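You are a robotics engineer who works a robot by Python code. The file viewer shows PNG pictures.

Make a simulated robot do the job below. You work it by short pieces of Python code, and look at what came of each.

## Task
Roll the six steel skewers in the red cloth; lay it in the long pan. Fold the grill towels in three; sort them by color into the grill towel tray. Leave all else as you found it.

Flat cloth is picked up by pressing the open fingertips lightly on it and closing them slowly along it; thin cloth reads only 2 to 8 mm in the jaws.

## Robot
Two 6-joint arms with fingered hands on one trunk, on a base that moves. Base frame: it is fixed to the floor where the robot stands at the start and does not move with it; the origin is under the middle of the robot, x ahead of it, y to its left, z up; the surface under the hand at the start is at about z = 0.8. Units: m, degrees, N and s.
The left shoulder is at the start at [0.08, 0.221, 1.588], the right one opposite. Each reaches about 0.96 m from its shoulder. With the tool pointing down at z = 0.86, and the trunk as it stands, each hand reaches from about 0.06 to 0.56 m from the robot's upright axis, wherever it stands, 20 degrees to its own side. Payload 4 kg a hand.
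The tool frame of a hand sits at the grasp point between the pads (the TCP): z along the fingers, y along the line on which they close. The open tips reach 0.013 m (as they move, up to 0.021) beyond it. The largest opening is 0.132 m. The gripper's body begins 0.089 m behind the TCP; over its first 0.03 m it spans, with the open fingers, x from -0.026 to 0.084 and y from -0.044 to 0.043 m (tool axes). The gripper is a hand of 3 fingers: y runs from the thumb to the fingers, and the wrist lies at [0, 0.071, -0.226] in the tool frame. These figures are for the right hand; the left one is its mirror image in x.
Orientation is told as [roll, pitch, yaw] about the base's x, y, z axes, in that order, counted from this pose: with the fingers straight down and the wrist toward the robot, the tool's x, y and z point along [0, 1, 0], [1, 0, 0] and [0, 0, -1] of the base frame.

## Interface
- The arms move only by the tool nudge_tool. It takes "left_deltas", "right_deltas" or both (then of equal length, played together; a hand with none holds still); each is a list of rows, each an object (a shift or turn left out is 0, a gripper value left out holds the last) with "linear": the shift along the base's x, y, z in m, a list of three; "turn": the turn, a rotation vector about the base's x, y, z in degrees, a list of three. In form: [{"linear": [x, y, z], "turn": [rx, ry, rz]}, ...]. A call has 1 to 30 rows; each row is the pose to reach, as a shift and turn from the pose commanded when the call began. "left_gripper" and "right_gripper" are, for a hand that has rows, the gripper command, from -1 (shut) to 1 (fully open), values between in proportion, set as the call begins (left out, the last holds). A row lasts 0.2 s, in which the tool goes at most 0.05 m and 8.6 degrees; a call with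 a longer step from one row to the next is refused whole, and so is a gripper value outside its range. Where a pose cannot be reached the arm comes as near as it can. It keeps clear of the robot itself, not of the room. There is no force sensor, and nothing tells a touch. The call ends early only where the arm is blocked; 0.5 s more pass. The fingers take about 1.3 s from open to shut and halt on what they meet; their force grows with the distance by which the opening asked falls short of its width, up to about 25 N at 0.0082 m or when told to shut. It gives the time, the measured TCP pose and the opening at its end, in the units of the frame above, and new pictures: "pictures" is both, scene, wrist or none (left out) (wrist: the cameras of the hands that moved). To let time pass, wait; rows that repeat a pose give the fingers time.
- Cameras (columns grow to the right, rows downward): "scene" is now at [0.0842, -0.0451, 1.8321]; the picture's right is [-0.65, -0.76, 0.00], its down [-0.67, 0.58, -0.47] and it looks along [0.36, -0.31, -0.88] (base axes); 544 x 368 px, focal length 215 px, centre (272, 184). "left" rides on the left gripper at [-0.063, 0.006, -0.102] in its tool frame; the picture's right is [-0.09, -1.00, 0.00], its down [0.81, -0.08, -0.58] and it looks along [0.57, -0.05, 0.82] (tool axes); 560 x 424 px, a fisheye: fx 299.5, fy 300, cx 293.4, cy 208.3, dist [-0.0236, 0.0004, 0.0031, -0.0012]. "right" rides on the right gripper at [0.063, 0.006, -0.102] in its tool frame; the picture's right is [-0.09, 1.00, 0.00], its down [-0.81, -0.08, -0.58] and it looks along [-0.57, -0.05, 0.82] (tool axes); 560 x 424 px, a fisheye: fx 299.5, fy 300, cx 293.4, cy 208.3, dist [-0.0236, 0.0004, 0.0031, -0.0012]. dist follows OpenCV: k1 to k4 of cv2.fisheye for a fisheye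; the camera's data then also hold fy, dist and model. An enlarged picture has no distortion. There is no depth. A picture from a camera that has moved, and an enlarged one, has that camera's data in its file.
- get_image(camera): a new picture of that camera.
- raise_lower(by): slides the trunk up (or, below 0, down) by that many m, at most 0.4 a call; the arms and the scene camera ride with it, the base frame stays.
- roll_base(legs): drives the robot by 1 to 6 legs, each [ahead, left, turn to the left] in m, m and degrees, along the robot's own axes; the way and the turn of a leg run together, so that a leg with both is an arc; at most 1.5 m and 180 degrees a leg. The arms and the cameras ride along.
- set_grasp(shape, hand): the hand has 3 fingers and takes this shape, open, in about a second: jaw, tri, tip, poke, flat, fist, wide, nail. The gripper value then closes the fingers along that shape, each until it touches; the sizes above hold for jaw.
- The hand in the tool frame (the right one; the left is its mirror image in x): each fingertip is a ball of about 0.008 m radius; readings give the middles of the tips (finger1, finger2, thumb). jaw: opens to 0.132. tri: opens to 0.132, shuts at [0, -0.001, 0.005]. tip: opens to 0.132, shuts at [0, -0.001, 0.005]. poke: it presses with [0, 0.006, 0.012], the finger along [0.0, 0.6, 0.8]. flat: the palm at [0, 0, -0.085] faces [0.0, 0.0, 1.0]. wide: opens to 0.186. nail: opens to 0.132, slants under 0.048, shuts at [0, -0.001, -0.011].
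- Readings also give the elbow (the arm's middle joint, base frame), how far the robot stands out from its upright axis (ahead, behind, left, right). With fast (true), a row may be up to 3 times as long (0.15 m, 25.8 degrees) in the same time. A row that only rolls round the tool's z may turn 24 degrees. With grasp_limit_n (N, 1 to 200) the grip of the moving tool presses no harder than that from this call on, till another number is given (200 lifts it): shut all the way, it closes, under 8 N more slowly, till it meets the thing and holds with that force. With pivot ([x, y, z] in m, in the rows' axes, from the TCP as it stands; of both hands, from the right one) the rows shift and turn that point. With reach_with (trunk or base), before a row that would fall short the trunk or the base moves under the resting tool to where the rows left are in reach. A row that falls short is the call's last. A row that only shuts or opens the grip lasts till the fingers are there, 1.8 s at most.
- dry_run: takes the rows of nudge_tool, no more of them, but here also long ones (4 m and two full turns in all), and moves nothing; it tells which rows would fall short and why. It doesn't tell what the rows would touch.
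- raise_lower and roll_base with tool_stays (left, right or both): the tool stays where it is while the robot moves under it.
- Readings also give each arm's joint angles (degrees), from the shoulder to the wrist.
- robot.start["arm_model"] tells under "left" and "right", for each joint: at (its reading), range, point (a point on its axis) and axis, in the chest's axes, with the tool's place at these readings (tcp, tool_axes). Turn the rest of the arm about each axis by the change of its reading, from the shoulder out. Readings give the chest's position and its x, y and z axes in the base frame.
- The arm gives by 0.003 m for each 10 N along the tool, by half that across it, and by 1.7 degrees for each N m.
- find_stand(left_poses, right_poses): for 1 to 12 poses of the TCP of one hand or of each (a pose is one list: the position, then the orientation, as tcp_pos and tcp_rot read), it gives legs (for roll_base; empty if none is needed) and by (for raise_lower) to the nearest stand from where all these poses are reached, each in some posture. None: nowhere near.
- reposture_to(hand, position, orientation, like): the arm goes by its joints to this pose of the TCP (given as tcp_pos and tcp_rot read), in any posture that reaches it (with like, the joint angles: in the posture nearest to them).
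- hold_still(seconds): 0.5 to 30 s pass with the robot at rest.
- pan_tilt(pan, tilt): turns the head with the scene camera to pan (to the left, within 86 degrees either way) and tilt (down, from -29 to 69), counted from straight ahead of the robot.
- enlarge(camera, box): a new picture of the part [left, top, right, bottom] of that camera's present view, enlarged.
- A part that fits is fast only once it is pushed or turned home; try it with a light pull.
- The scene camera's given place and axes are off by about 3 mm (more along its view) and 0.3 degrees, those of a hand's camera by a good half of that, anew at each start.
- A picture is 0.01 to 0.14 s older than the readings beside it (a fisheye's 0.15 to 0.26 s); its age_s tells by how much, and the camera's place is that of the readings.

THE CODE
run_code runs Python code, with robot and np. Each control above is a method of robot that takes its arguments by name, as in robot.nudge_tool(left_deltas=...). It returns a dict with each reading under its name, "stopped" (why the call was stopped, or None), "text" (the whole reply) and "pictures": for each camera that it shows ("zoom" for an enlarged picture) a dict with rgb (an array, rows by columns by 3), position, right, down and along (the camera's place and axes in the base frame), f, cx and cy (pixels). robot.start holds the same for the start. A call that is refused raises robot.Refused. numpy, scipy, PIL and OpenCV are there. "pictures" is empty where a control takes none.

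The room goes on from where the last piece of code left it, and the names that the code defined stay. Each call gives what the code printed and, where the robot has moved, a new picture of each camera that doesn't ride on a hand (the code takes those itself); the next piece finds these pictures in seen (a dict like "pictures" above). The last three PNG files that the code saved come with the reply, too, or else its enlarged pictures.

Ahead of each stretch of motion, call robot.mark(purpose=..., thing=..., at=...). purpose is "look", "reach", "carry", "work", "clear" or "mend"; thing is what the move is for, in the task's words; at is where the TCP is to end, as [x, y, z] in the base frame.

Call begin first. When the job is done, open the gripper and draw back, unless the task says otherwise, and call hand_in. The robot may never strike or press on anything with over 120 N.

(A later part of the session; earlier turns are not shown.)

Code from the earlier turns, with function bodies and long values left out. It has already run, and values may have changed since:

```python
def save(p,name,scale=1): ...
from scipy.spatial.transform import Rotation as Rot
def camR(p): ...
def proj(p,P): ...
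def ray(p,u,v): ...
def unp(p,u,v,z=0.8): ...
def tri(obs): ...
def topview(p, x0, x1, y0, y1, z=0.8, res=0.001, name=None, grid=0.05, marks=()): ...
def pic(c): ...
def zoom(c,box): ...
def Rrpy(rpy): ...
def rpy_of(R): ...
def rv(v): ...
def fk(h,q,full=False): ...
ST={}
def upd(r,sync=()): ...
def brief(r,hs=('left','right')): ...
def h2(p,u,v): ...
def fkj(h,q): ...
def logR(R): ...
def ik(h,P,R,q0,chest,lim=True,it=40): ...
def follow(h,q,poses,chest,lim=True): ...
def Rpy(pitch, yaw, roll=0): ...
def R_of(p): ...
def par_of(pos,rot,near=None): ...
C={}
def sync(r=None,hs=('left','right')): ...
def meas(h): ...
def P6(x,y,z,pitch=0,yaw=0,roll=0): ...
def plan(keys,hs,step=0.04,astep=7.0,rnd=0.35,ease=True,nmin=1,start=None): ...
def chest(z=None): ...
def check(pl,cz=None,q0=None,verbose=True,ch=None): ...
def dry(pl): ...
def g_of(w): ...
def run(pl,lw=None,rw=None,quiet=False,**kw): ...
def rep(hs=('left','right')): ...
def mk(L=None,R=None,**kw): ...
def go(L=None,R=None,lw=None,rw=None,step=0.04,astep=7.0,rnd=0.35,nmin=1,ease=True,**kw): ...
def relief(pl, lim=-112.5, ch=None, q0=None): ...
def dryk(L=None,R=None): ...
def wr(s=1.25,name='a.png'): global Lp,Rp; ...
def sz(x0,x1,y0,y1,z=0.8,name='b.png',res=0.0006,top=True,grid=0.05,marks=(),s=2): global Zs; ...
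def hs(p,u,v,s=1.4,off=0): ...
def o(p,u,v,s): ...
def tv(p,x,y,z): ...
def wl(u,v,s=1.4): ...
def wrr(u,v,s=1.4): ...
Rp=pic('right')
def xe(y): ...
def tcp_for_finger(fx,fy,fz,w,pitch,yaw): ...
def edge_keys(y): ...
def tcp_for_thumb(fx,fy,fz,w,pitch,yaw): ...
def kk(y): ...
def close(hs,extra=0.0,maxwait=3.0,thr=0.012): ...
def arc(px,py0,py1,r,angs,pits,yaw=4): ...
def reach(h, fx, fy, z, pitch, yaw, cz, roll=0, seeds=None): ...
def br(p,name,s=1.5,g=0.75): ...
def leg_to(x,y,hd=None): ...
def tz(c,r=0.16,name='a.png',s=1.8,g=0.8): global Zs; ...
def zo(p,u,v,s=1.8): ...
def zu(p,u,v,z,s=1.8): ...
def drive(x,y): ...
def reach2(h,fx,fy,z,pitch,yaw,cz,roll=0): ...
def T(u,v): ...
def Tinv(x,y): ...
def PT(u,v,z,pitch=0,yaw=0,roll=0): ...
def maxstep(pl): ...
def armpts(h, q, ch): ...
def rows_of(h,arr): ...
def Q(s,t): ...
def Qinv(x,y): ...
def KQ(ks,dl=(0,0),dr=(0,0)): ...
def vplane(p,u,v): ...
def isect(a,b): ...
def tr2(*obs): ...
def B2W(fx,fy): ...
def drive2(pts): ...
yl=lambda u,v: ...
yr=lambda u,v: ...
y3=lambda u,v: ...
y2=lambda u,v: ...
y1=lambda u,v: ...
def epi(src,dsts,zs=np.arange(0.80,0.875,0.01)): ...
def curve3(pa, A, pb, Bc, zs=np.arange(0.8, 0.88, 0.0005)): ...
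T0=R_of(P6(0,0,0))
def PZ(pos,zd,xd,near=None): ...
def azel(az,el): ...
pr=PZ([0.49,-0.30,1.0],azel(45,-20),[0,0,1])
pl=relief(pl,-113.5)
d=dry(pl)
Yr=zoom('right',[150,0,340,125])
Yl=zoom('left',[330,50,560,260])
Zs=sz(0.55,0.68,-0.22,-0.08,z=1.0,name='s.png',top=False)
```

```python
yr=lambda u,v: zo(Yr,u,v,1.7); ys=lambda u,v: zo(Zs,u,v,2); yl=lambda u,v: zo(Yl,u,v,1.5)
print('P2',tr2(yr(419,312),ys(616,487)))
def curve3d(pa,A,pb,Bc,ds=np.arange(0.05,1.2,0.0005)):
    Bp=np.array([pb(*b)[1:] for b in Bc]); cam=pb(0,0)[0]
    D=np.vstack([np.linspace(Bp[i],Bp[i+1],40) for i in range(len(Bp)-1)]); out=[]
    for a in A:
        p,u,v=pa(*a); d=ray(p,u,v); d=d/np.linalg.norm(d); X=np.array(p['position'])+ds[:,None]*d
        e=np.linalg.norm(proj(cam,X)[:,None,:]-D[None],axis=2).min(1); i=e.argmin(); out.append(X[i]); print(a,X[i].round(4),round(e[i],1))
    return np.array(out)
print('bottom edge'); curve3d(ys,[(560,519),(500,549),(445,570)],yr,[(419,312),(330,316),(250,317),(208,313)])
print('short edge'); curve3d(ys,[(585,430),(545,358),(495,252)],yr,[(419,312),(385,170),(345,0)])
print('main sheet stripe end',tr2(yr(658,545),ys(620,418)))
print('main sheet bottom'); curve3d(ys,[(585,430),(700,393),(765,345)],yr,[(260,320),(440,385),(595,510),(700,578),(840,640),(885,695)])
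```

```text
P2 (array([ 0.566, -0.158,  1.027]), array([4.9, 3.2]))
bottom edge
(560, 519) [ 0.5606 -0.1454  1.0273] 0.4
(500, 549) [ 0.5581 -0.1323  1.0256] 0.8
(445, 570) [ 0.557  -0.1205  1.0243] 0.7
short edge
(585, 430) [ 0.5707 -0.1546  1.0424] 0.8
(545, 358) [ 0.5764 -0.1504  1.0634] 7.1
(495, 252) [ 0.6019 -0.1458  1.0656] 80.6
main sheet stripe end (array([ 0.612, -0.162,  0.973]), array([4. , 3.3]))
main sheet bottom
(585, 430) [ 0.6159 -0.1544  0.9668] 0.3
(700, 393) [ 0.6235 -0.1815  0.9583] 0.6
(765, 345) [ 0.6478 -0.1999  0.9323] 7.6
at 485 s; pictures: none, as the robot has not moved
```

```python
G=np.array([0.5686,-0.1345,1.0495]); b_=np.array([0.28,0.2,0.94])
for az in (45,55,65,75):
    o_=[]
    for el in (-20,-10,0,10):
        p=PZ(G,azel(az,el),b_); q,e=ik('right',p[:3],R_of(p),ST['right_joint angles'],chest(),lim=False); o_.append((el,q[[4,5,6]].round().tolist()))
    print(az,o_)
```

```text
45 [(-20, [76.0, -84.0, 22.0]), (-10, [85.0, -82.0, 8.0]), (0, [93.0, -83.0, -6.0]), (10, [102.0, -85.0, -20.0])]
55 [(-20, [79.0, -95.0, 21.0]), (-10, [86.0, -94.0, 9.0]), (0, [94.0, -95.0, -4.0]), (10, [101.0, -98.0, -16.0])]
65 [(-20, [81.0, -105.0, 20.0]), (-10, [87.0, -105.0, 9.0]), (0, [94.0, -107.0, -2.0]), (10, [99.0, -110.0, -14.0])]
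75 [(-20, [82.0, -114.0, 19.0]), (-10, [87.0, -115.0, 9.0]), (0, [92.0, -117.0, -2.0]), (10, [96.0, -120.0, -15.0])]
at 485 s; pictures: none, as the robot has not moved
```

```python
zd=np.array(azel(70,-10)); pg=PZ(G-0.004*zd,zd,b_); pp=pg.copy(); pp[:3]-=0.045*zd; print(pg)
pl=mk(R=[pp],step=0.03,astep=7); check(pl); d=dry(pl); assert 'short' not in d
robot.mark(purpose='reach',thing='yellow grill towel: second corner',at=list(pg[:3]))
run(pl,rw=0.04)
wr(1.4,'w.png')
Zs=sz(0.52,0.66,-0.24,-0.08,z=1.02,name='s.png',top=False)
```

```text
[  0.5673  -0.1382   1.0502 -19.6835 -14.9102  79.3724]
right n 6 bad [(4, np.float64(0.0046)), (5, np.float64(0.007))] min [   4.   -9.    0.   79.   74. -115.    6.] max [  21.    8.    0.   97.   88. -113.   12.] maxstep 5.0
t487.2 right [  0.5543  -0.1772   1.0588 -20.0488 -15.1065  79.2391] err mm [2.2 2.6 0.8] w 0.0410 tipz [0.0052, 0.0049, 0.0044] chest 1.5061
at 488 s; pictures: scene, w.png, s.png
```

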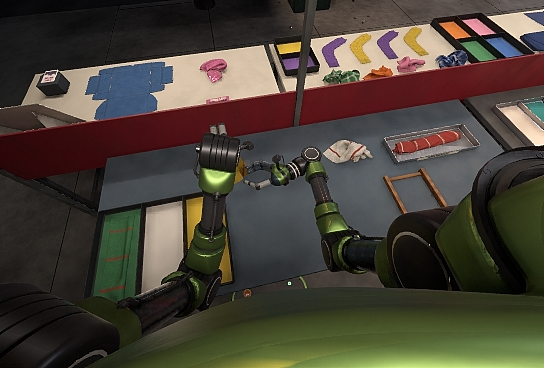

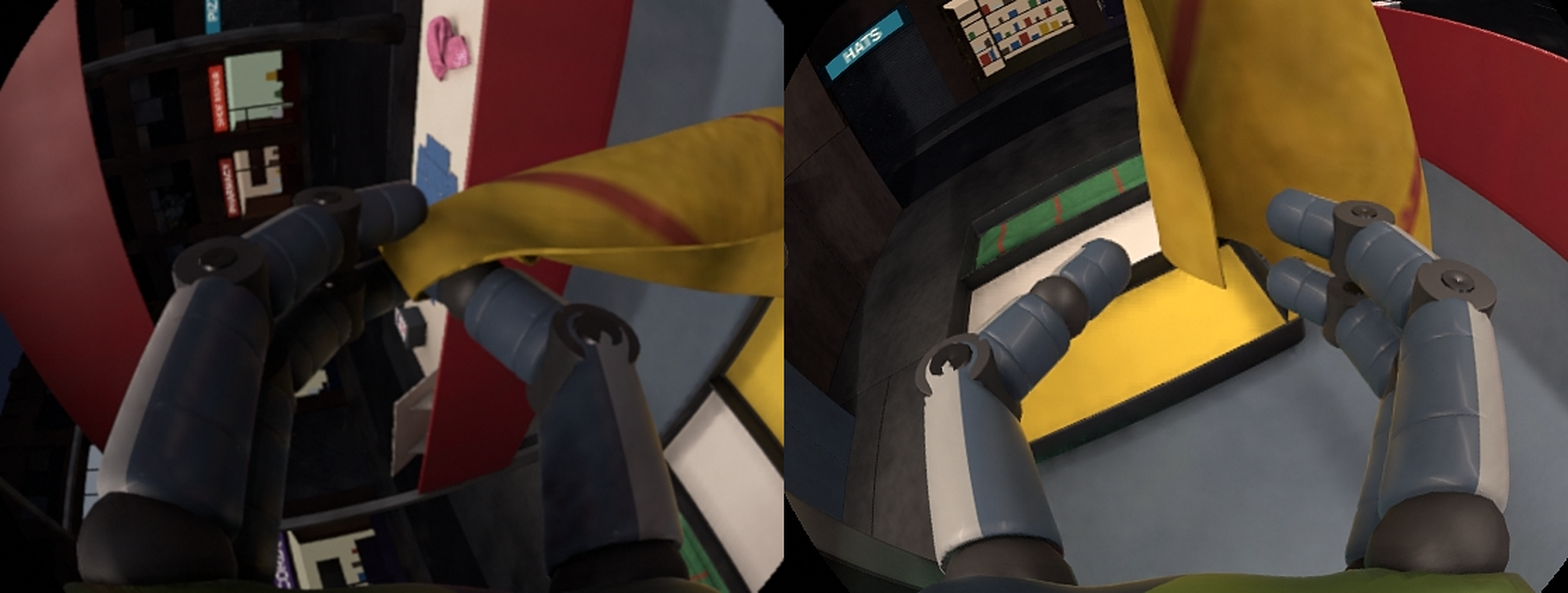

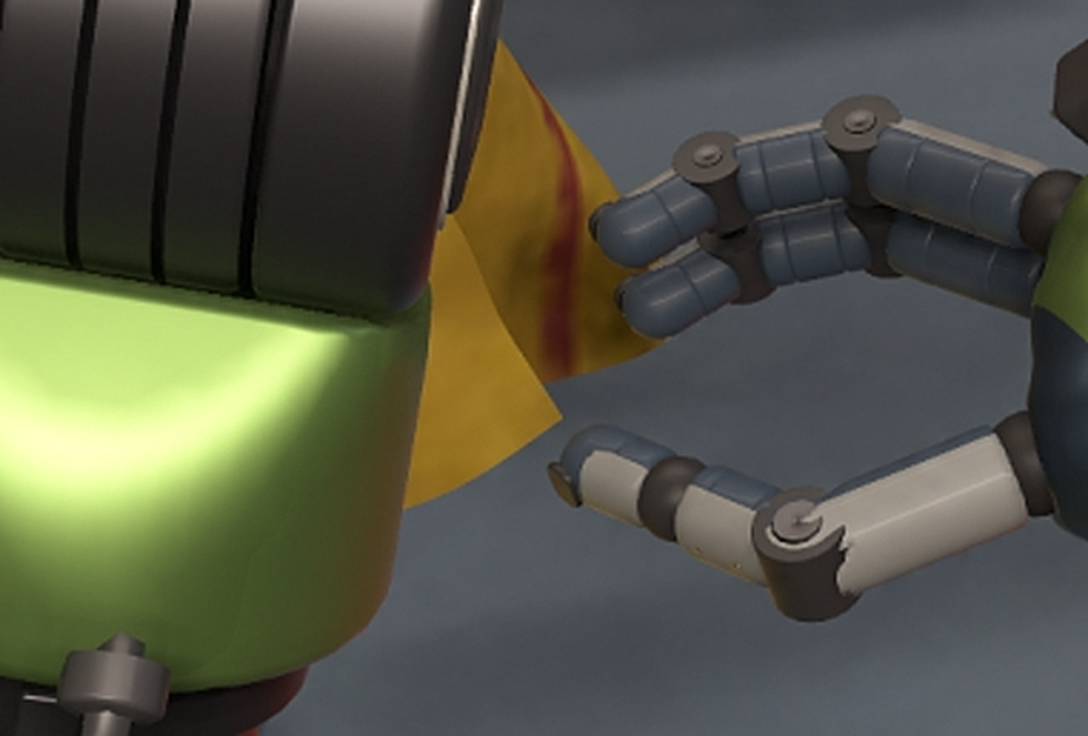

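```python
X,e=tri([wrr(1225,289),zo(Zs,562,418,2)]); print(X,e)
a_=np.array([-0.22,0.97,-0.05])
G=X+0.019*a_+0.026*b_; print(G)
pg=PZ(G-0.004*zd,zd,b_)
robot.mark(purpose='reach',thing='yellow grill towel: second corner',at=list(pg[:3]))
go(R=[pg-[0.001,0.002,0,0,0,0]],step=0.012)
close(['right'])
wr(1.4,'w.png')
```

```text
[ 0.5659 -0.1608  1.0317] [4.320650148289935, 5.067681450252573]
[ 0.569  -0.1371  1.0552]
t489.6 right [  0.5663  -0.1414   1.0568 -19.5663 -15.0699  79.38  ] err mm [-0.4  1.4  0.9] w 0.0410 tipz [0.0052, 0.0049, 0.0044] chest 1.5079
right t491.7 w 0.0 finger-thumb gaps mm [13.8 14.6] thumb [ 0.0006 -0.0093  0.0054]
at 492 s; pictures: scene, w.png
```

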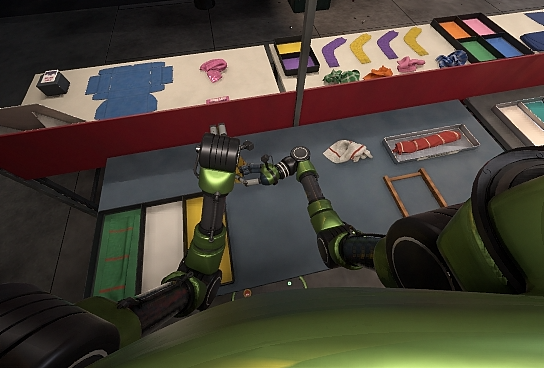

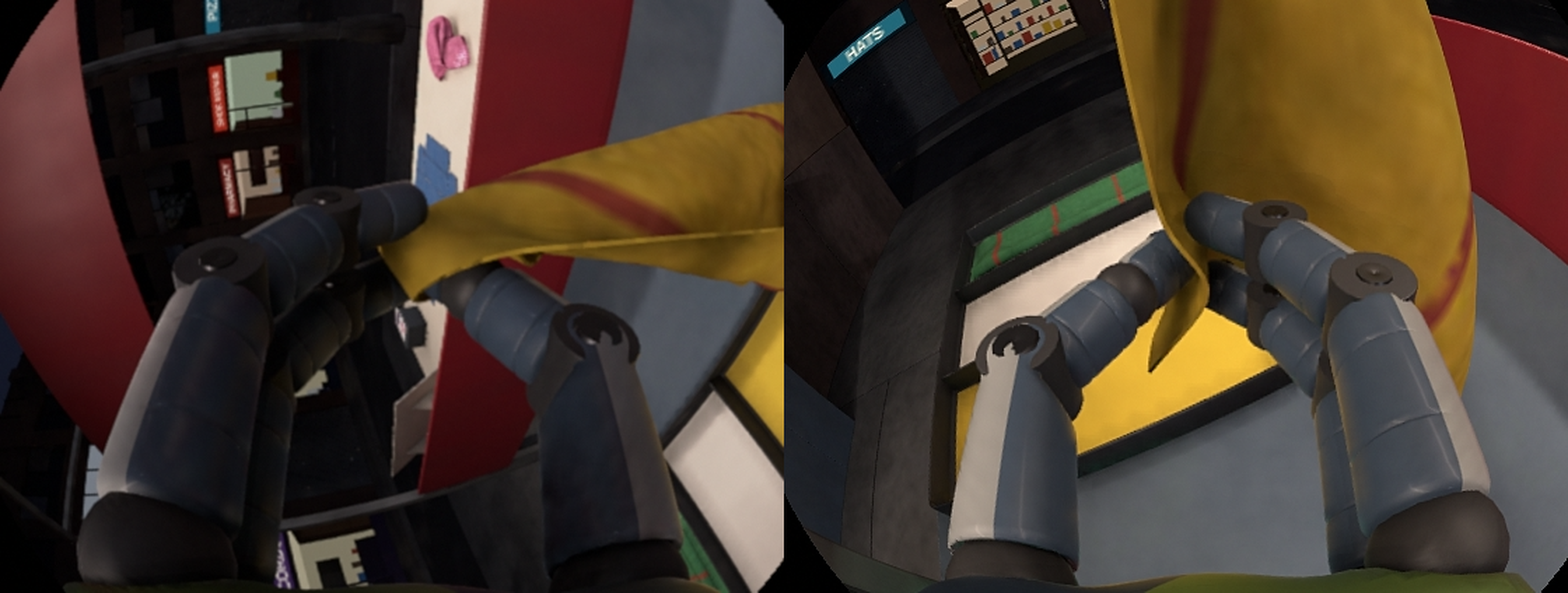

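```python
vl,vr=-0.116,-0.318
KL=[P6(0.635,-0.122,1.235,-68,-3),PT(0.47,vl,1.215,-62,-3),PT(0.50,vl,1.19,-58,-3)]
KR=[P6(0.585,-0.215,1.075,-35,-12,55),P6(0.64,-0.315,1.14,-52,-6,20),PT(0.50,vr,1.19,-58,-3,0)]
pl=mk(L=KL,R=KR,step=0.025,astep=7); pl=relief(pl,-113.5); check(pl); print(maxstep(pl),pl['left'][-1],pl['right'][-1])
print(np.linalg.norm(pl['left'][:,:3]-pl['right'][:,:3],axis=1).round(3)); d=dry(pl); print(d); assert 'short' not in d
assert np.linalg.norm(pl['left'][:,:3]-pl['right'][:,:3],axis=1).max()<0.208
robot.mark(purpose='work',thing='yellow grill towel: spread it',at=list(pl['right'][-1][:3]))
run(pl)
print(ST['left_fingertips'],ST['right_fingertips'])
wr(1.4,'w.png')
Zs=sz(0.55,0.8,-0.45,-0.03,z=1.0,name='s.png',top=False)
```

```text
left n 15 bad [] min [ -32.   10.    0.  109.  -21. -113.   21.] max [ -27.   21.    0.  129.  -13. -113.   22.] maxstep 3.0
right n 15 bad [] min [  -5.    4.    0.   81.    2. -113.    4.] max [   3.   15.    0.  119.   85. -108.   23.] maxstep 7.0
(np.float64(7.2), np.float64(0.022)) [  0.6986  -0.1448   1.19   -59.9239  -3.       0.    ] [  0.687   -0.3468   1.19   -60.2871  -3.       0.    ]
[0.191 0.189 0.189 0.189 0.187 0.185 0.182 0.181 0.182 0.185 0.187 0.19  0.193 0.199 0.202]
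every row is in reach
left fingertips at the last pose, as now bent (base frame): [[0.705, -0.155, 1.193], [0.706, -0.131, 1.193], [0.7, -0.143, 1.187]]
right fingertips at the last pose, as now bent (base frame): [[0.694, -0.334, 1.191], [0.694, -0.358, 1.19], [0.688, -0.346, 1.183]]
t497.4 left [  0.697   -0.1445   1.1915 -59.8537  -3.4774  -0.235 ] err mm [-1.6  0.3  1.5] w 0.0001 tipz [0.0056, 0.0065, 0.0041] chest 1.5079
t497.4 right [  0.6887  -0.3454   1.1901 -60.3195  -2.5135   0.2495] err mm [1.7 1.4 0.1] w 0.0000 tipz [0.0051, 0.0056, 0.0028] chest 1.5079
[[-0.0113, 0.0047, 0.0056], [0.0123, 0.0048, 0.0065], [-0.0006, -0.0033, 0.0041]] [[0.0121, 0.0017, 0.0051], [-0.0125, 0.002, 0.0056], [0.0001, -0.0058, 0.0028]]
at 498 s; pictures: scene, w.png, s.png
```

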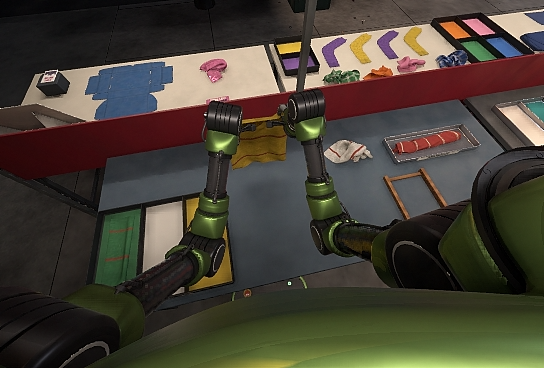

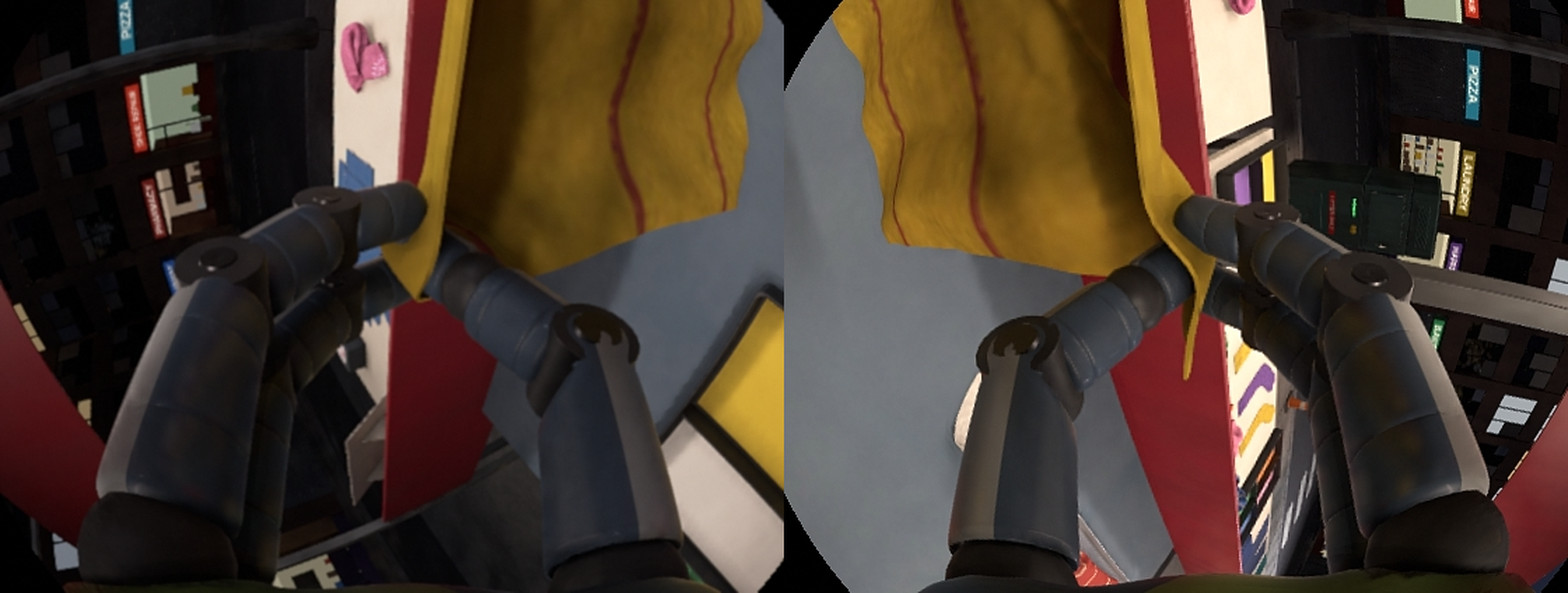

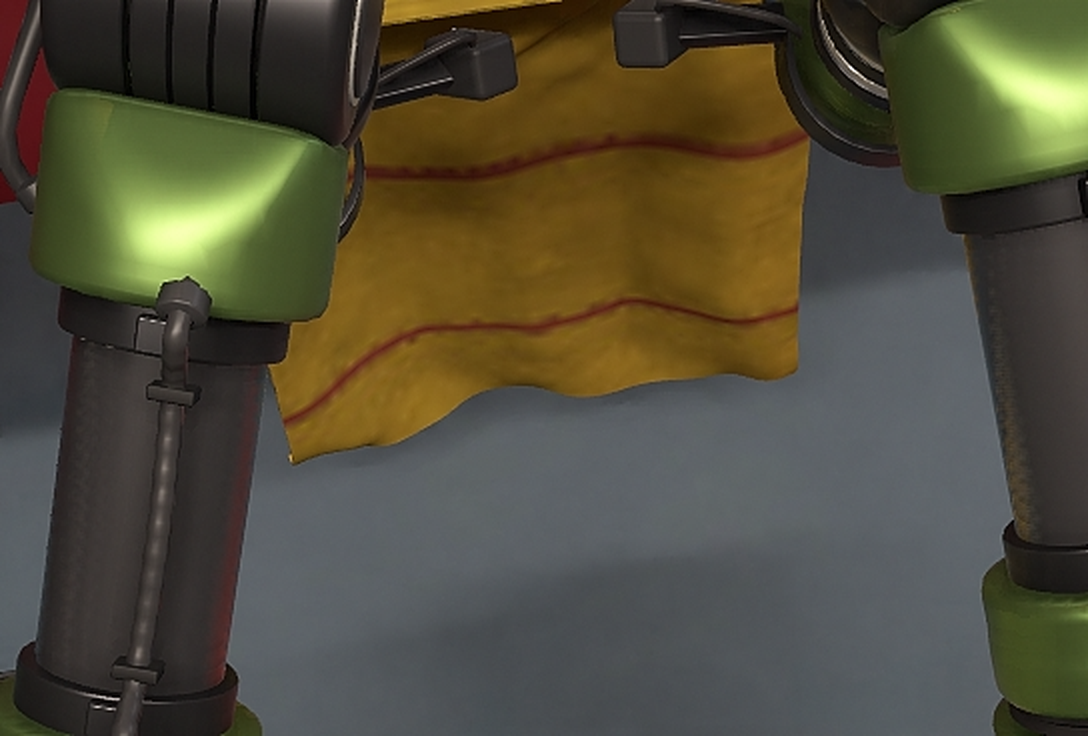

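```python
ks=[(0.475,1.135,-56),(0.21,0.875,-45),(0.135,0.831,-40)]
pl=mk(L=[PT(u,vl,z,p,-3) for u,z,p in ks],R=[PT(u,vr,z,p,-3) for u,z,p in ks],step=0.03); pl=relief(pl,-113.5); check(pl); d=dry(pl); print(d); assert 'short' not in d
robot.mark(purpose='work',thing='yellow grill towel: spread it',at=list(pl['right'][-1][:3]))
run(pl)
wr(1.4,'w0.png')
robot.mark(purpose='clear',thing='yellow grill towel',at=list(PT(0.10,vr,0.86)[:3]))
go(L=[C['left']],R=[C['right']],lw=0.03,rw=0.03)
go(L=[PT(0.108,vl,0.833,-40,-3),PT(0.10,vl,0.865,-40,-3)],R=[PT(0.108,vr,0.833,-40,-3),PT(0.10,vr,0.865,-40,-3)],step=0.015)
wr(1.4,'w.png')
sz(0.26,0.74,-0.44,-0.02,z=0.802,name='s.png',res=0.0006)
```

```text
left n 19 bad [] min [ -61.  -21.    0.  101.  -12. -113.   22.] max [-27.  20.   0. 113.  -1. -82.  62.] maxstep 4.0
right n 19 bad [] min [ -19.  -37.    0.  110.    1. -112.    4.] max [ -5.  13.   0. 122.   2. -72.  17.] maxstep 4.0
every row is in reach
left fingertips at the last pose, as now bent (base frame): [[0.341, -0.134, 0.832], [0.342, -0.11, 0.832], [0.334, -0.122, 0.828]]
right fingertips at the last pose, as now bent (base frame): [[0.328, -0.313, 0.83], [0.328, -0.337, 0.828], [0.321, -0.325, 0.826]]
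t504.6 left [  0.3335  -0.1233   0.8333 -40.0702  -3.041    0.0344] err mm [-0.7  0.5  2.3] w 0.0001 tipz [0.0056, 0.0065, 0.0041] chest 1.5076
t504.6 right [  0.3257  -0.3251   0.834  -40.2677  -2.3856   0.4441] err mm [3.1 0.7 3. ] w 0.0000 tipz [0.0067, 0.0056, 0.0028] chest 1.5076
t506.3 left [  0.3338  -0.1231   0.832  -39.8872  -3.0515   0.2716] err mm [-0.4  0.7  1. ] w 0.0323 tipz [0.0046, 0.0045, 0.0037] chest 1.5076
t506.3 right [  0.3234  -0.3256   0.8338 -40.0694  -2.649    0.2868] err mm [0.8 0.2 2.8] w 0.0302 tipz [0.005, 0.0043, 0.0041] chest 1.5076
t507.8 left [  0.2995  -0.1201   0.8673 -39.8872  -3.0515   0.2716] err mm [0.2 1.7 2.3] w 0.0323 tipz [0.0046, 0.0045, 0.0037] chest 1.5076
t507.8 right [  0.2877  -0.322    0.8654 -40.0694  -2.649    0.2868] err mm [0.1 1.8 0.4] w 0.0302 tipz [0.005, 0.0043, 0.0041] chest 1.5076
at 508 s; pictures: scene, w0.png, w.png, s.png
```

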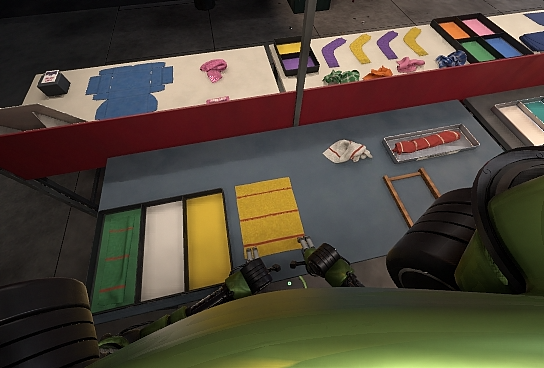

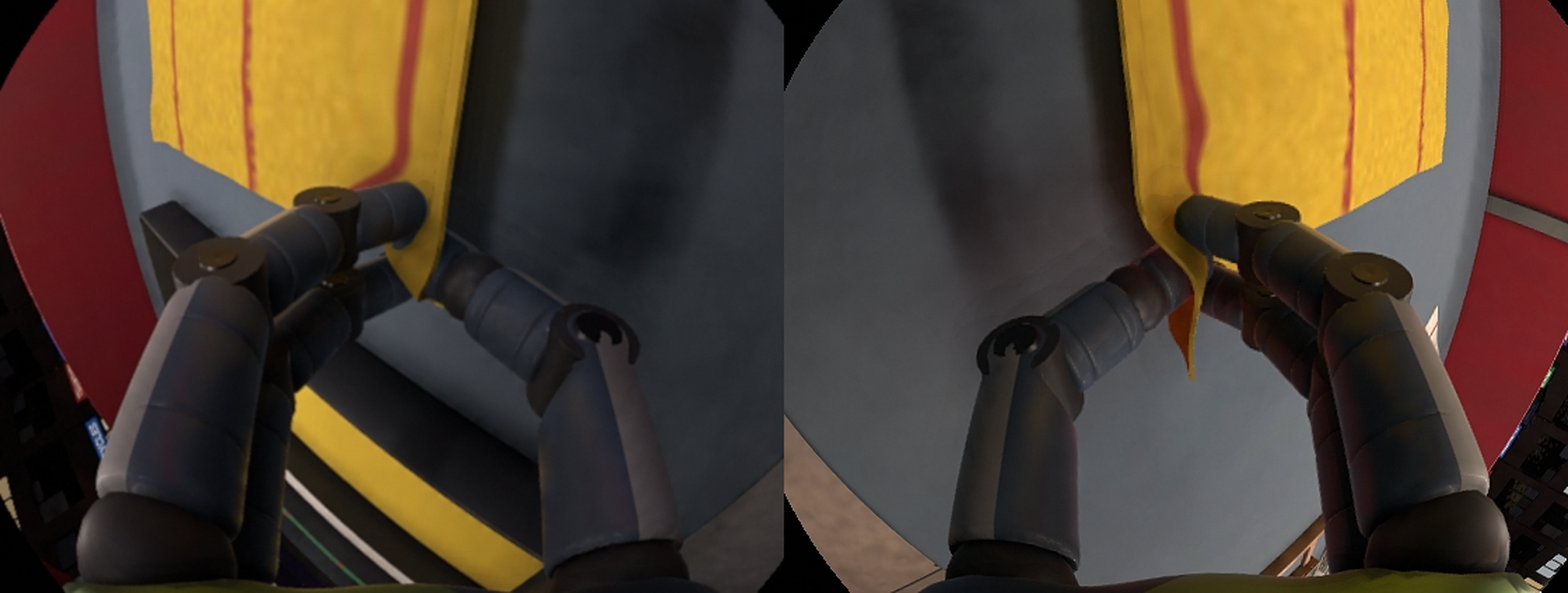

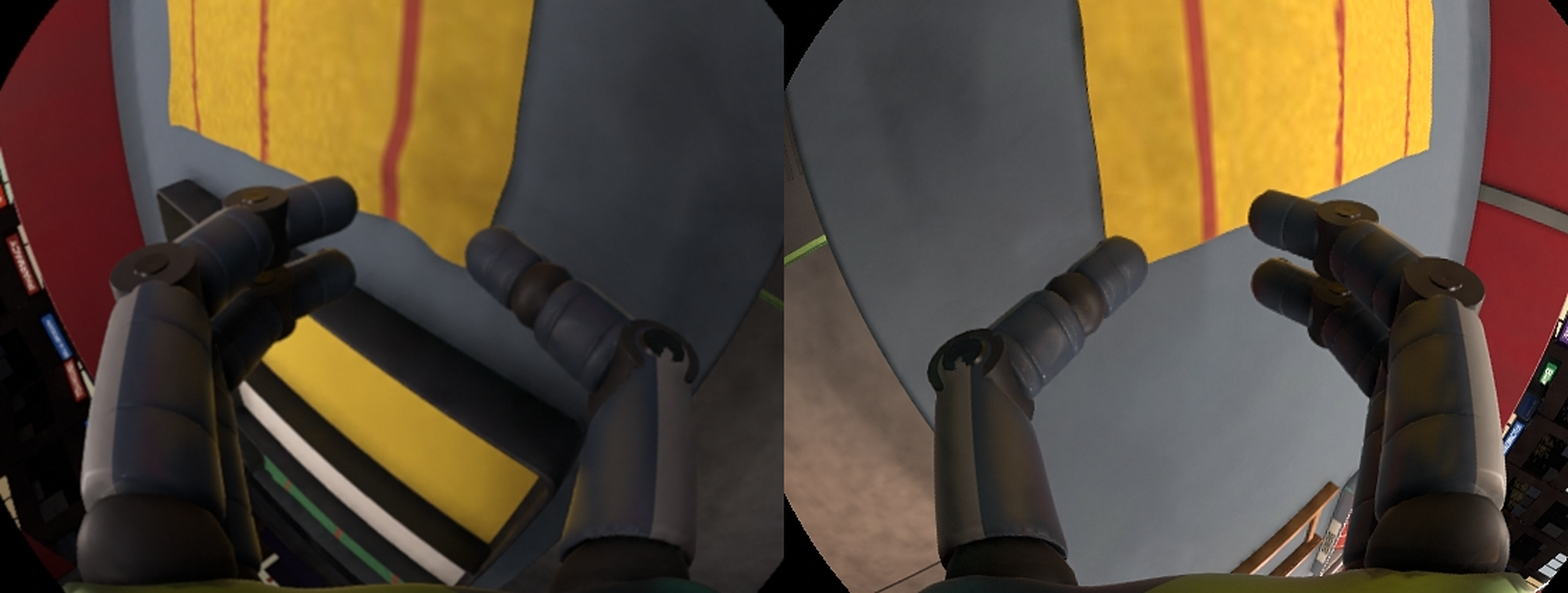

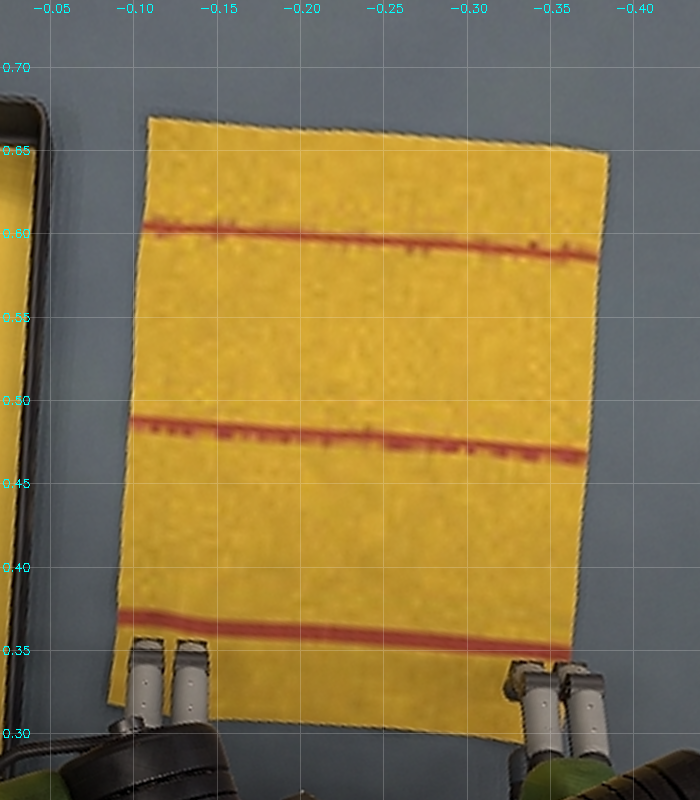

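```python
KL=[P6(0.315,-0.13,0.885,-25,30),P6(0.327,-0.173,0.865,0,86)]
KR=[P6(0.46,-0.30,0.90,-28,-40),P6(0.638,-0.194,0.865,0,-94)]
pl=mk(L=KL,R=KR,step=0.04,astep=8); pl=relief(pl,-113.5); qq=check(pl); print(maxstep(pl)); d=dry(pl); print(d); assert 'short' not in d
print(ik('right',[0.64,-0.194,0.812],Rpy(0,-94),qq['right'],chest()))
robot.mark(purpose='reach',thing='yellow grill towel: one-third line',at=[0.638,-0.194,0.865])
run(pl,lw=0.028,rw=0.028)
wr(1.4,'w.png')
a=topview(Rp,0.58,0.70,-0.42,-0.08,z=0.8025,res=0.0004,name='a.png',grid=0.02)
b=topview(Lp,0.27,0.39,-0.40,-0.06,z=0.8025,res=0.0004,name='b.png',grid=0.02)
```

```text
left n 14 bad [] min [-66. -25.   0. 106.   2. -86.  70.] max [-40. -18.   0. 114.  34. -64. 122.] maxstep 7.0
right n 14 bad [] min [-19. -41.   0.  54.   5. -97.  20.] max [ -7.  26.   0. 118.  41. -73.  95.] maxstep 9.0
(np.float64(7.7), np.float64(0.035))
every row is in reach
left fingertips at the last pose, as now bent (base frame): [[0.341, -0.149, 0.862], [0.317, -0.148, 0.862], [0.325, -0.195, 0.863]]
right fingertips at the last pose, as now bent (base frame): [[0.649, -0.217, 0.861], [0.625, -0.215, 0.861], [0.64, -0.169, 0.862]]
(array([-13.8526,  32.1584,   0.    ,  33.6659,  44.5817, -62.7349,  84.3315]), np.float64(1.1785592003277834e-05))
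t511.9 left [ 0.3283 -0.1725  0.8674 -0.1994 85.7    -0.015 ] err mm [1.3 0.5 2.4] w 0.0276 tipz [0.0053, 0.005, 0.0039] chest 1.5073
t511.9 right [  0.6375  -0.1931   0.8669  -0.093  -93.9     -0.1066] err mm [-0.5  0.9  1.9] w 0.0280 tipz [0.0045, 0.0056, 0.0042] chest 1.5073
at 512 s; pictures: scene, w.png, a.png, b.png
```

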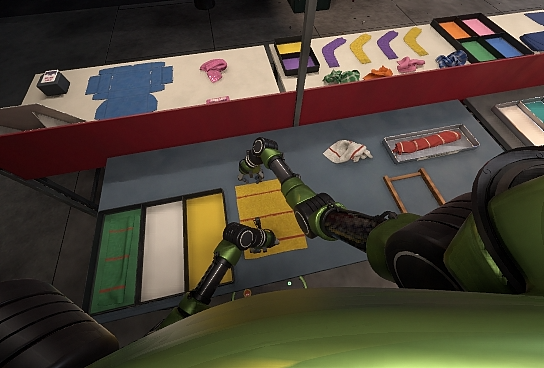

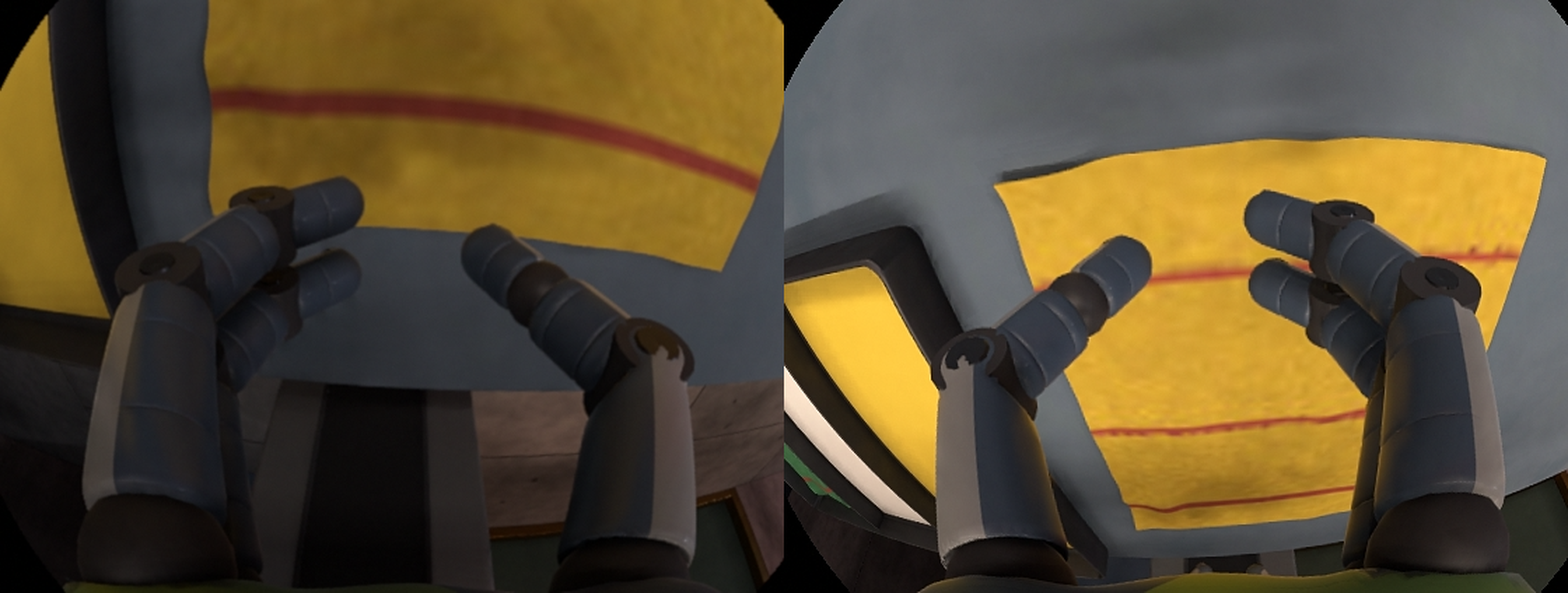

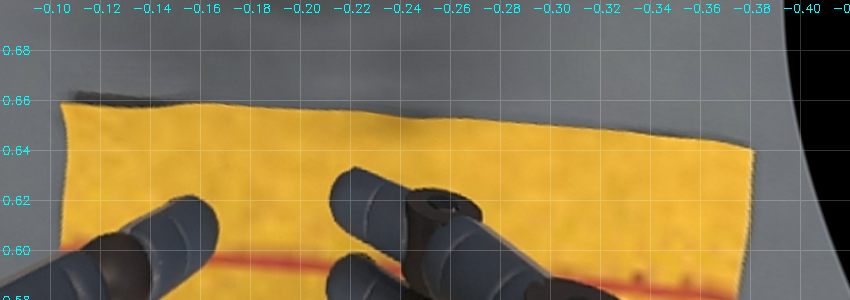

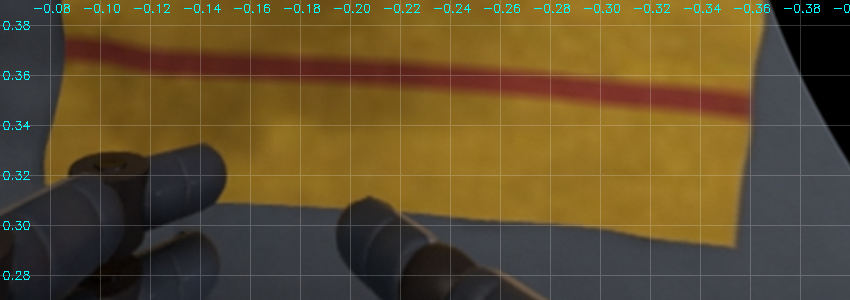

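```python
sync()
robot.mark(purpose='reach',thing='yellow grill towel: one-third line',at=[0.635,-0.195,0.813])
go(L=[P6(0.329,-0.171,0.83,0,85.5),P6(0.329,-0.171,0.8128,0,85.5)],R=[P6(0.635,-0.195,0.83,0,-94.5),P6(0.635,-0.195,0.8128,0,-94.5)],step=0.015)
close(['left','right'])
def gap(h): f=np.array(ST[h+'_fingertips']); return (f[:2,1]-f[2,1]).min()
assert gap('left')>0.0105 and gap('right')>0.0105
wr(1.4,'w0.png')
pl=mk(L=[P6(0.328,-0.176,0.92,0,86),P6(0.328,-0.178,1.045,0,86.7)],R=[P6(0.635,-0.198,0.92,0,-94),P6(0.637,-0.196,1.045,0,-93.3)],step=0.03)
check(pl); d=dry(pl); assert 'short' not in d
robot.mark(purpose='work',thing='yellow grill towel: fold in three',at=[0.637,-0.196,1.045])
run(pl)
print(ST['left_fingertips'],ST['right_fingertips'])
wr(1.4,'w.png')
```

```text
t513.5 left [ 0.3281 -0.168   0.8145  0.3914 85.6999  0.1297] err mm [-0.9  3.   1.7] w 0.0280 tipz [0.0053, 0.0044, 0.0039] chest 1.5084
t513.5 right [  0.6353  -0.1961   0.8146  -0.3911 -94.4001  -0.1304] err mm [ 0.3 -1.1  1.8] w 0.0280 tipz [0.0048, 0.0056, 0.0042] chest 1.5084
left t515.0 w 0.0 finger-thumb gaps mm [17.7 16.6] thumb [-0.0001 -0.0085  0.0052]
right t515.0 w 0.0 finger-thumb gaps mm [14.3 16.7] thumb [-0.0003 -0.0073  0.005 ]
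left n 9 bad [] min [-41. -18.   0.  99.  29. -91. 117.] max [-40. -13.   0. 133.  35. -60. 139.] maxstep 6.0
right n 9 bad [] min [-14.  23.   0.  45.  39. -98.  90.] max [-13.  28.   0.  86.  42. -67. 114.] maxstep 9.0
t518.5 left [ 0.3274 -0.1753  1.0451  0.3173 86.6    -0.2817] err mm [-0.6  2.7  0.1] w 0.0000 tipz [0.0037, 0.0037, 0.0039] chest 1.5081
t518.5 right [  0.6369  -0.1967   1.0456   0.1878 -93.4      0.2115] err mm [-0.1 -0.7  0.6] w 0.0000 tipz [0.0038, 0.0047, 0.0045] chest 1.5081
[[-0.012, 0.0027, 0.0037], [0.0116, 0.0034, 0.0037], [0.0004, -0.0085, 0.0039]] [[0.0119, 0.0045, 0.0038], [-0.012, 0.0052, 0.0047], [0.0002, -0.0052, 0.0045]]
at 519 s; pictures: scene, w0.png, w.png
```

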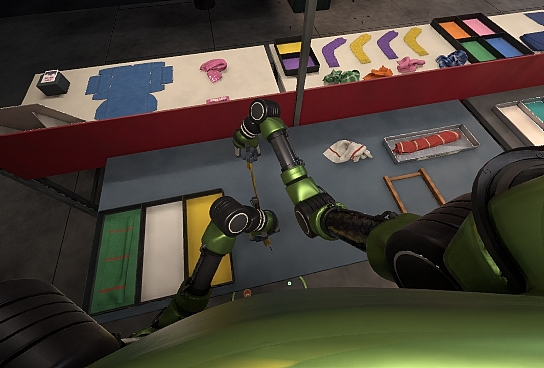

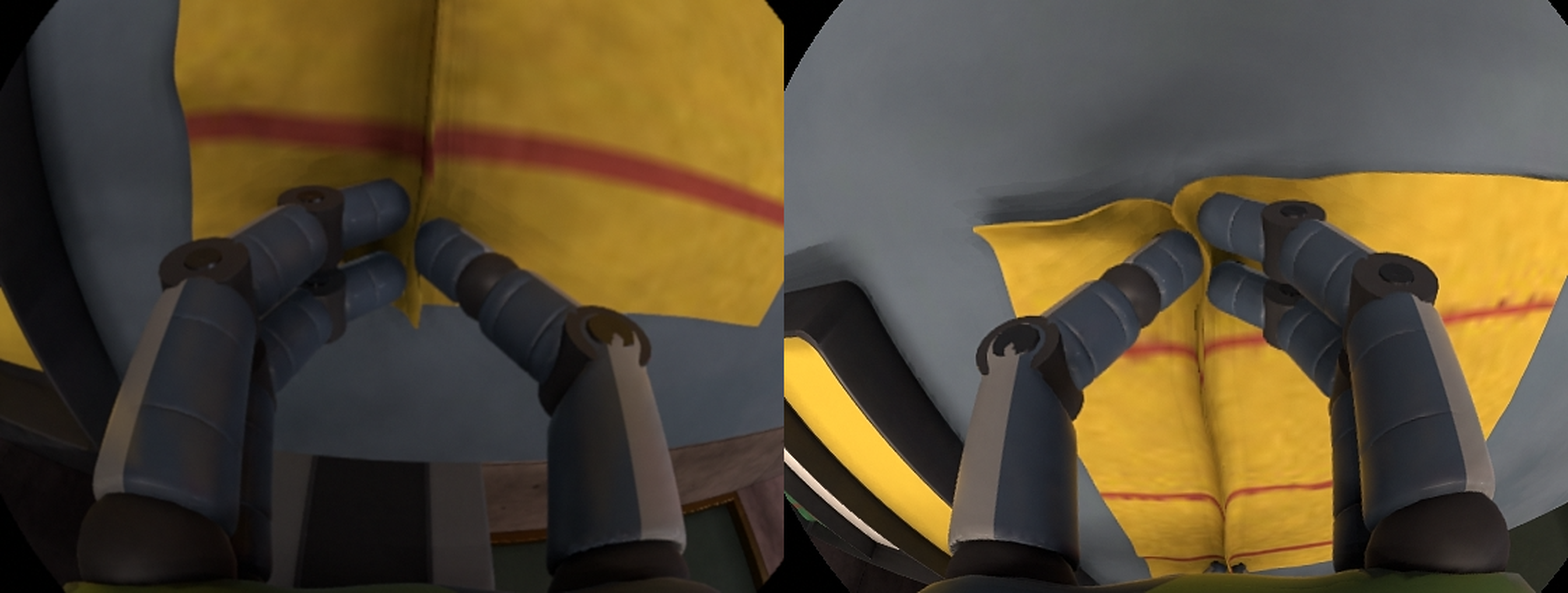

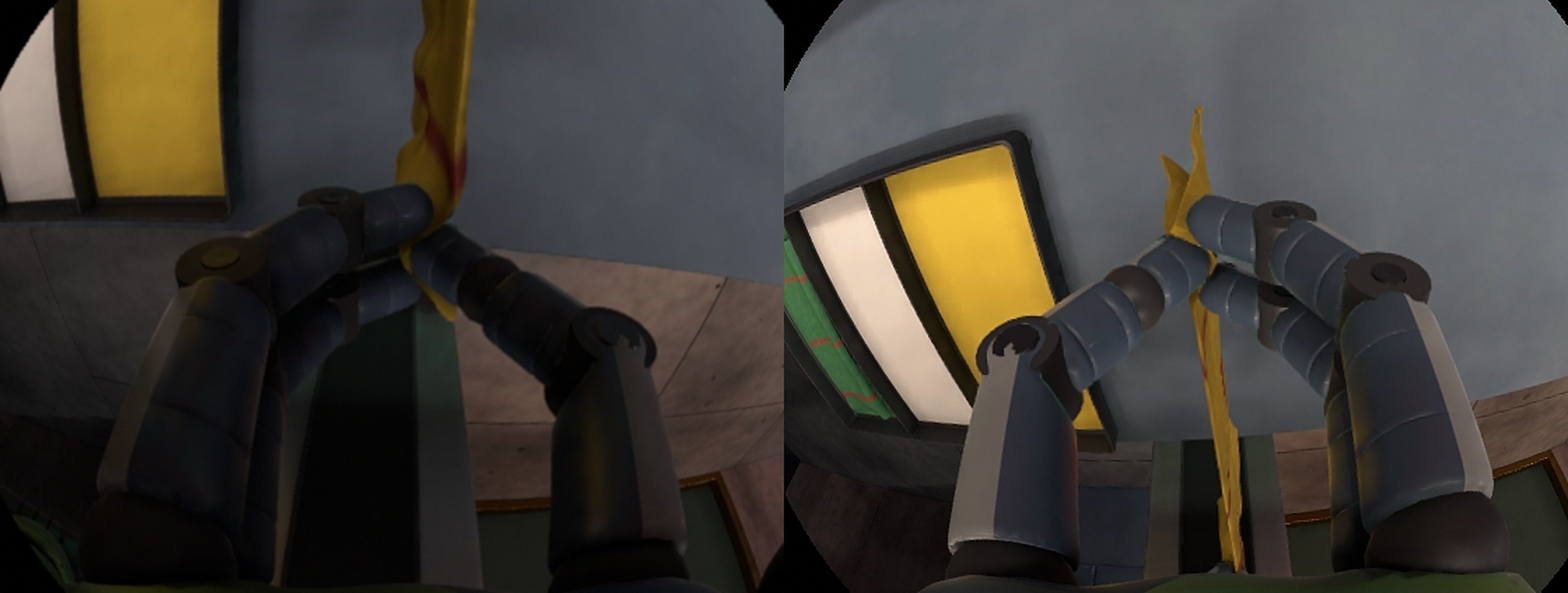

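```python
robot.mark(purpose='carry',thing='yellow grill towel to the grill towel tray',at=[0.61,0.03,1.045])
drive(0.030,0.09)
wr(1.4,'w.png')
a=topview(Rp,0.22,0.70,-0.08,0.20,z=0.804,res=0.0006,name='a.png',grid=0.02)
b=topview(Lp,0.22,0.38,-0.08,0.20,z=0.804,res=0.0004,name='b.png',grid=0.02)
```

```text
base [0.0296, 0.091, -2.9] dt 2.7
t521.2 left [ 0.3024  0.0561  1.0458  0.4265 86.9    -0.4776] err mm [0. 0. 0.] w 0.0000 tipz [0.0037, 0.0037, 0.0039] chest 1.5065
t521.2 right [  0.6114   0.0361   1.044    0.0941 -93.3      0.1056] err mm [0. 0. 0.] w 0.0000 tipz [0.0038, 0.0047, 0.0045] chest 1.5065
at 522 s; pictures: scene, w.png, a.png, b.png
```

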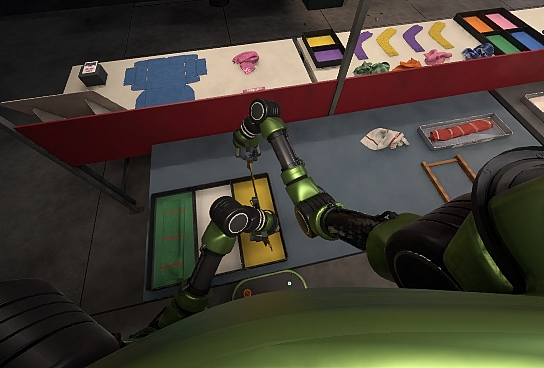

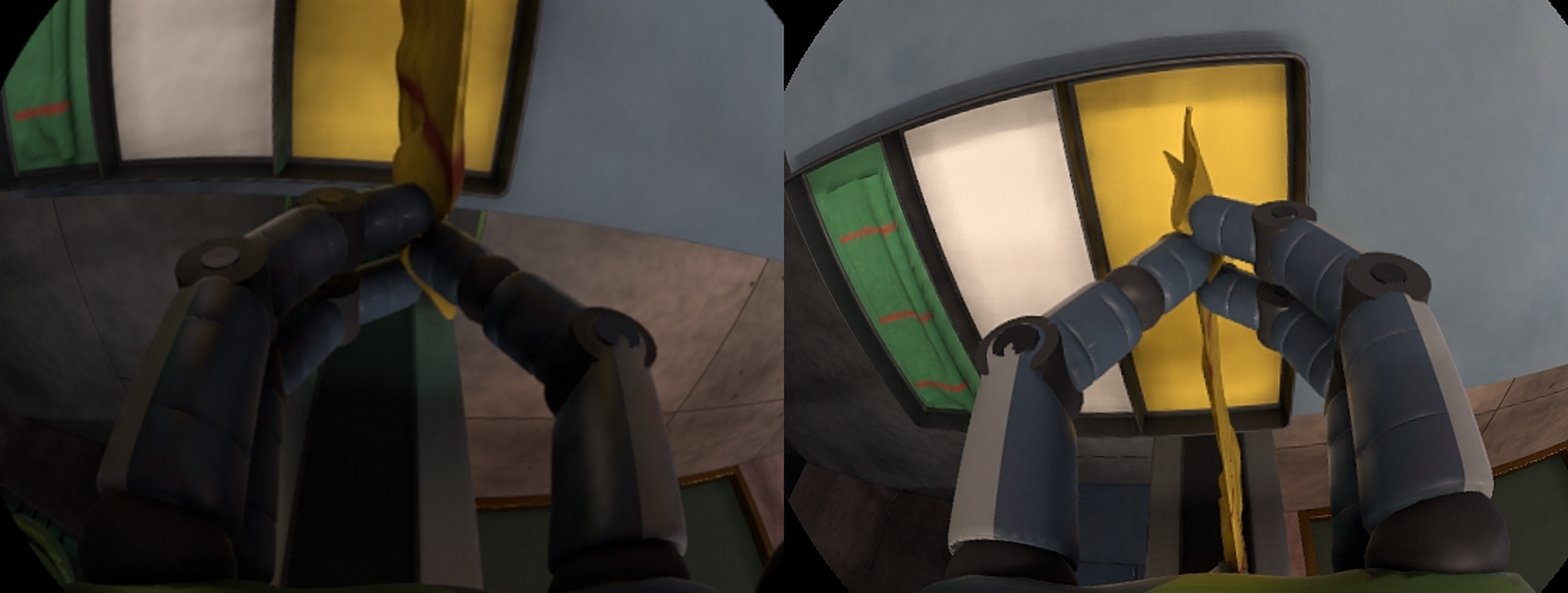

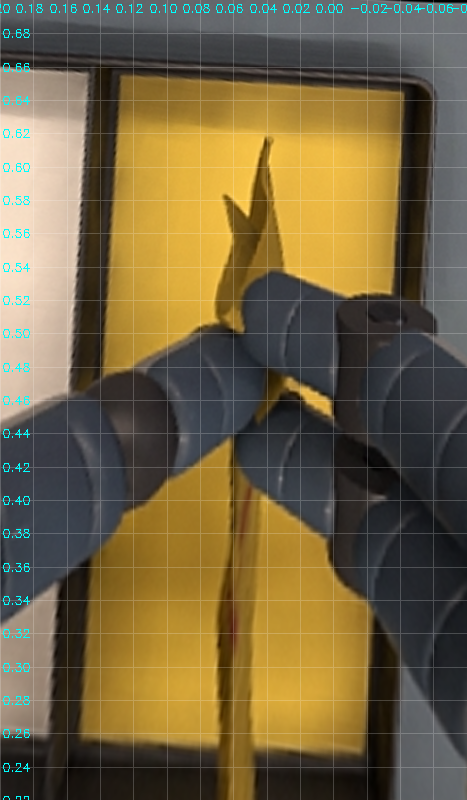

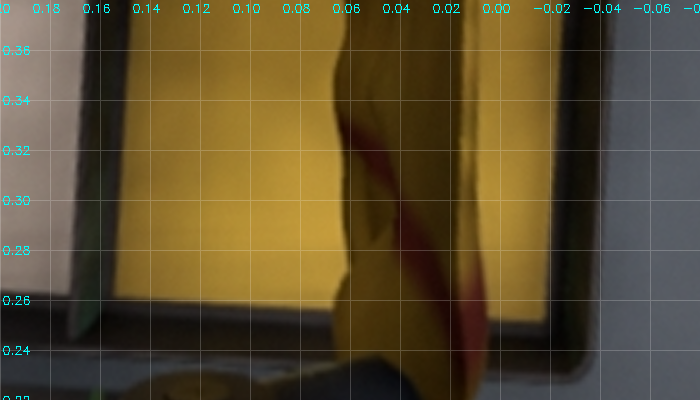

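```python
CC=np.array([0.453,0.0553]); ca,sa=np.cos(np.radians(-3.7)),np.sin(np.radians(-3.7)); SN,SF=-0.155,0.154
def KQ(ks,dn=0,df=0):
    Rr=[P6(*Q(SF,k[0]+df),k[1],0,-93.5,(k[2] if len(k)>2 else 0)) for k in ks]
    Ll=[P6(*Q(SN,k[0]+dn),k[1],0,86.5,(k[2] if len(k)>2 else 0)) for k in ks]
    return dict(L=Ll,R=Rr)
pl=mk(**KQ([(0.046,1.03),(0.046,1.0),(0.028,0.978),(-0.052,0.895)]),step=0.014); qq=check(pl); d=dry(pl); assert 'short' not in d
p=KQ([(0.034,0.829,-7)])['R'][0]; print(ik('right',p[:3],R_of(p),qq['right'],chest()))
robot.mark(purpose='work',thing='yellow grill towel: fold in three in the yellow compartment',at=list(pl['right'][-1][:3]))
run(pl)
wr(1.4,'w.png')
sz(0.22,0.70,-0.08,0.20,z=0.806,name='s.png',res=0.0006,grid=0.02)
```

```text
left n 18 bad [] min [-49. -21.   0. 108.  28. -92. 127.] max [-32. -13.   0. 135.  33. -65. 138.] maxstep 2.0
right n 18 bad [] min [-19.  21.   0.  67.  37. -97.  96.] max [ -9.  25.   0.  86.  40. -83. 116.] maxstep 2.0
(array([-20.6927,  30.5697,   0.    ,  41.1696,  34.7057, -62.9947,  97.4397]), np.float64(5.0762813682798595e-05))
t528.0 left [ 0.2959  0.0106  0.8945 -0.0258 86.3001  0.3992] err mm [ 0.9 -2.8 -0.5] w 0.0000 tipz [0.0037, 0.0037, 0.0039] chest 1.5083
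t528.0 right [  0.6027  -0.0077   0.8944   0.1882 -93.3      0.2112] err mm [-0.6 -1.2 -0.6] w 0.0000 tipz [0.0038, 0.0047, 0.0045] chest 1.5083
at 529 s; pictures: scene, w.png, s.png
```

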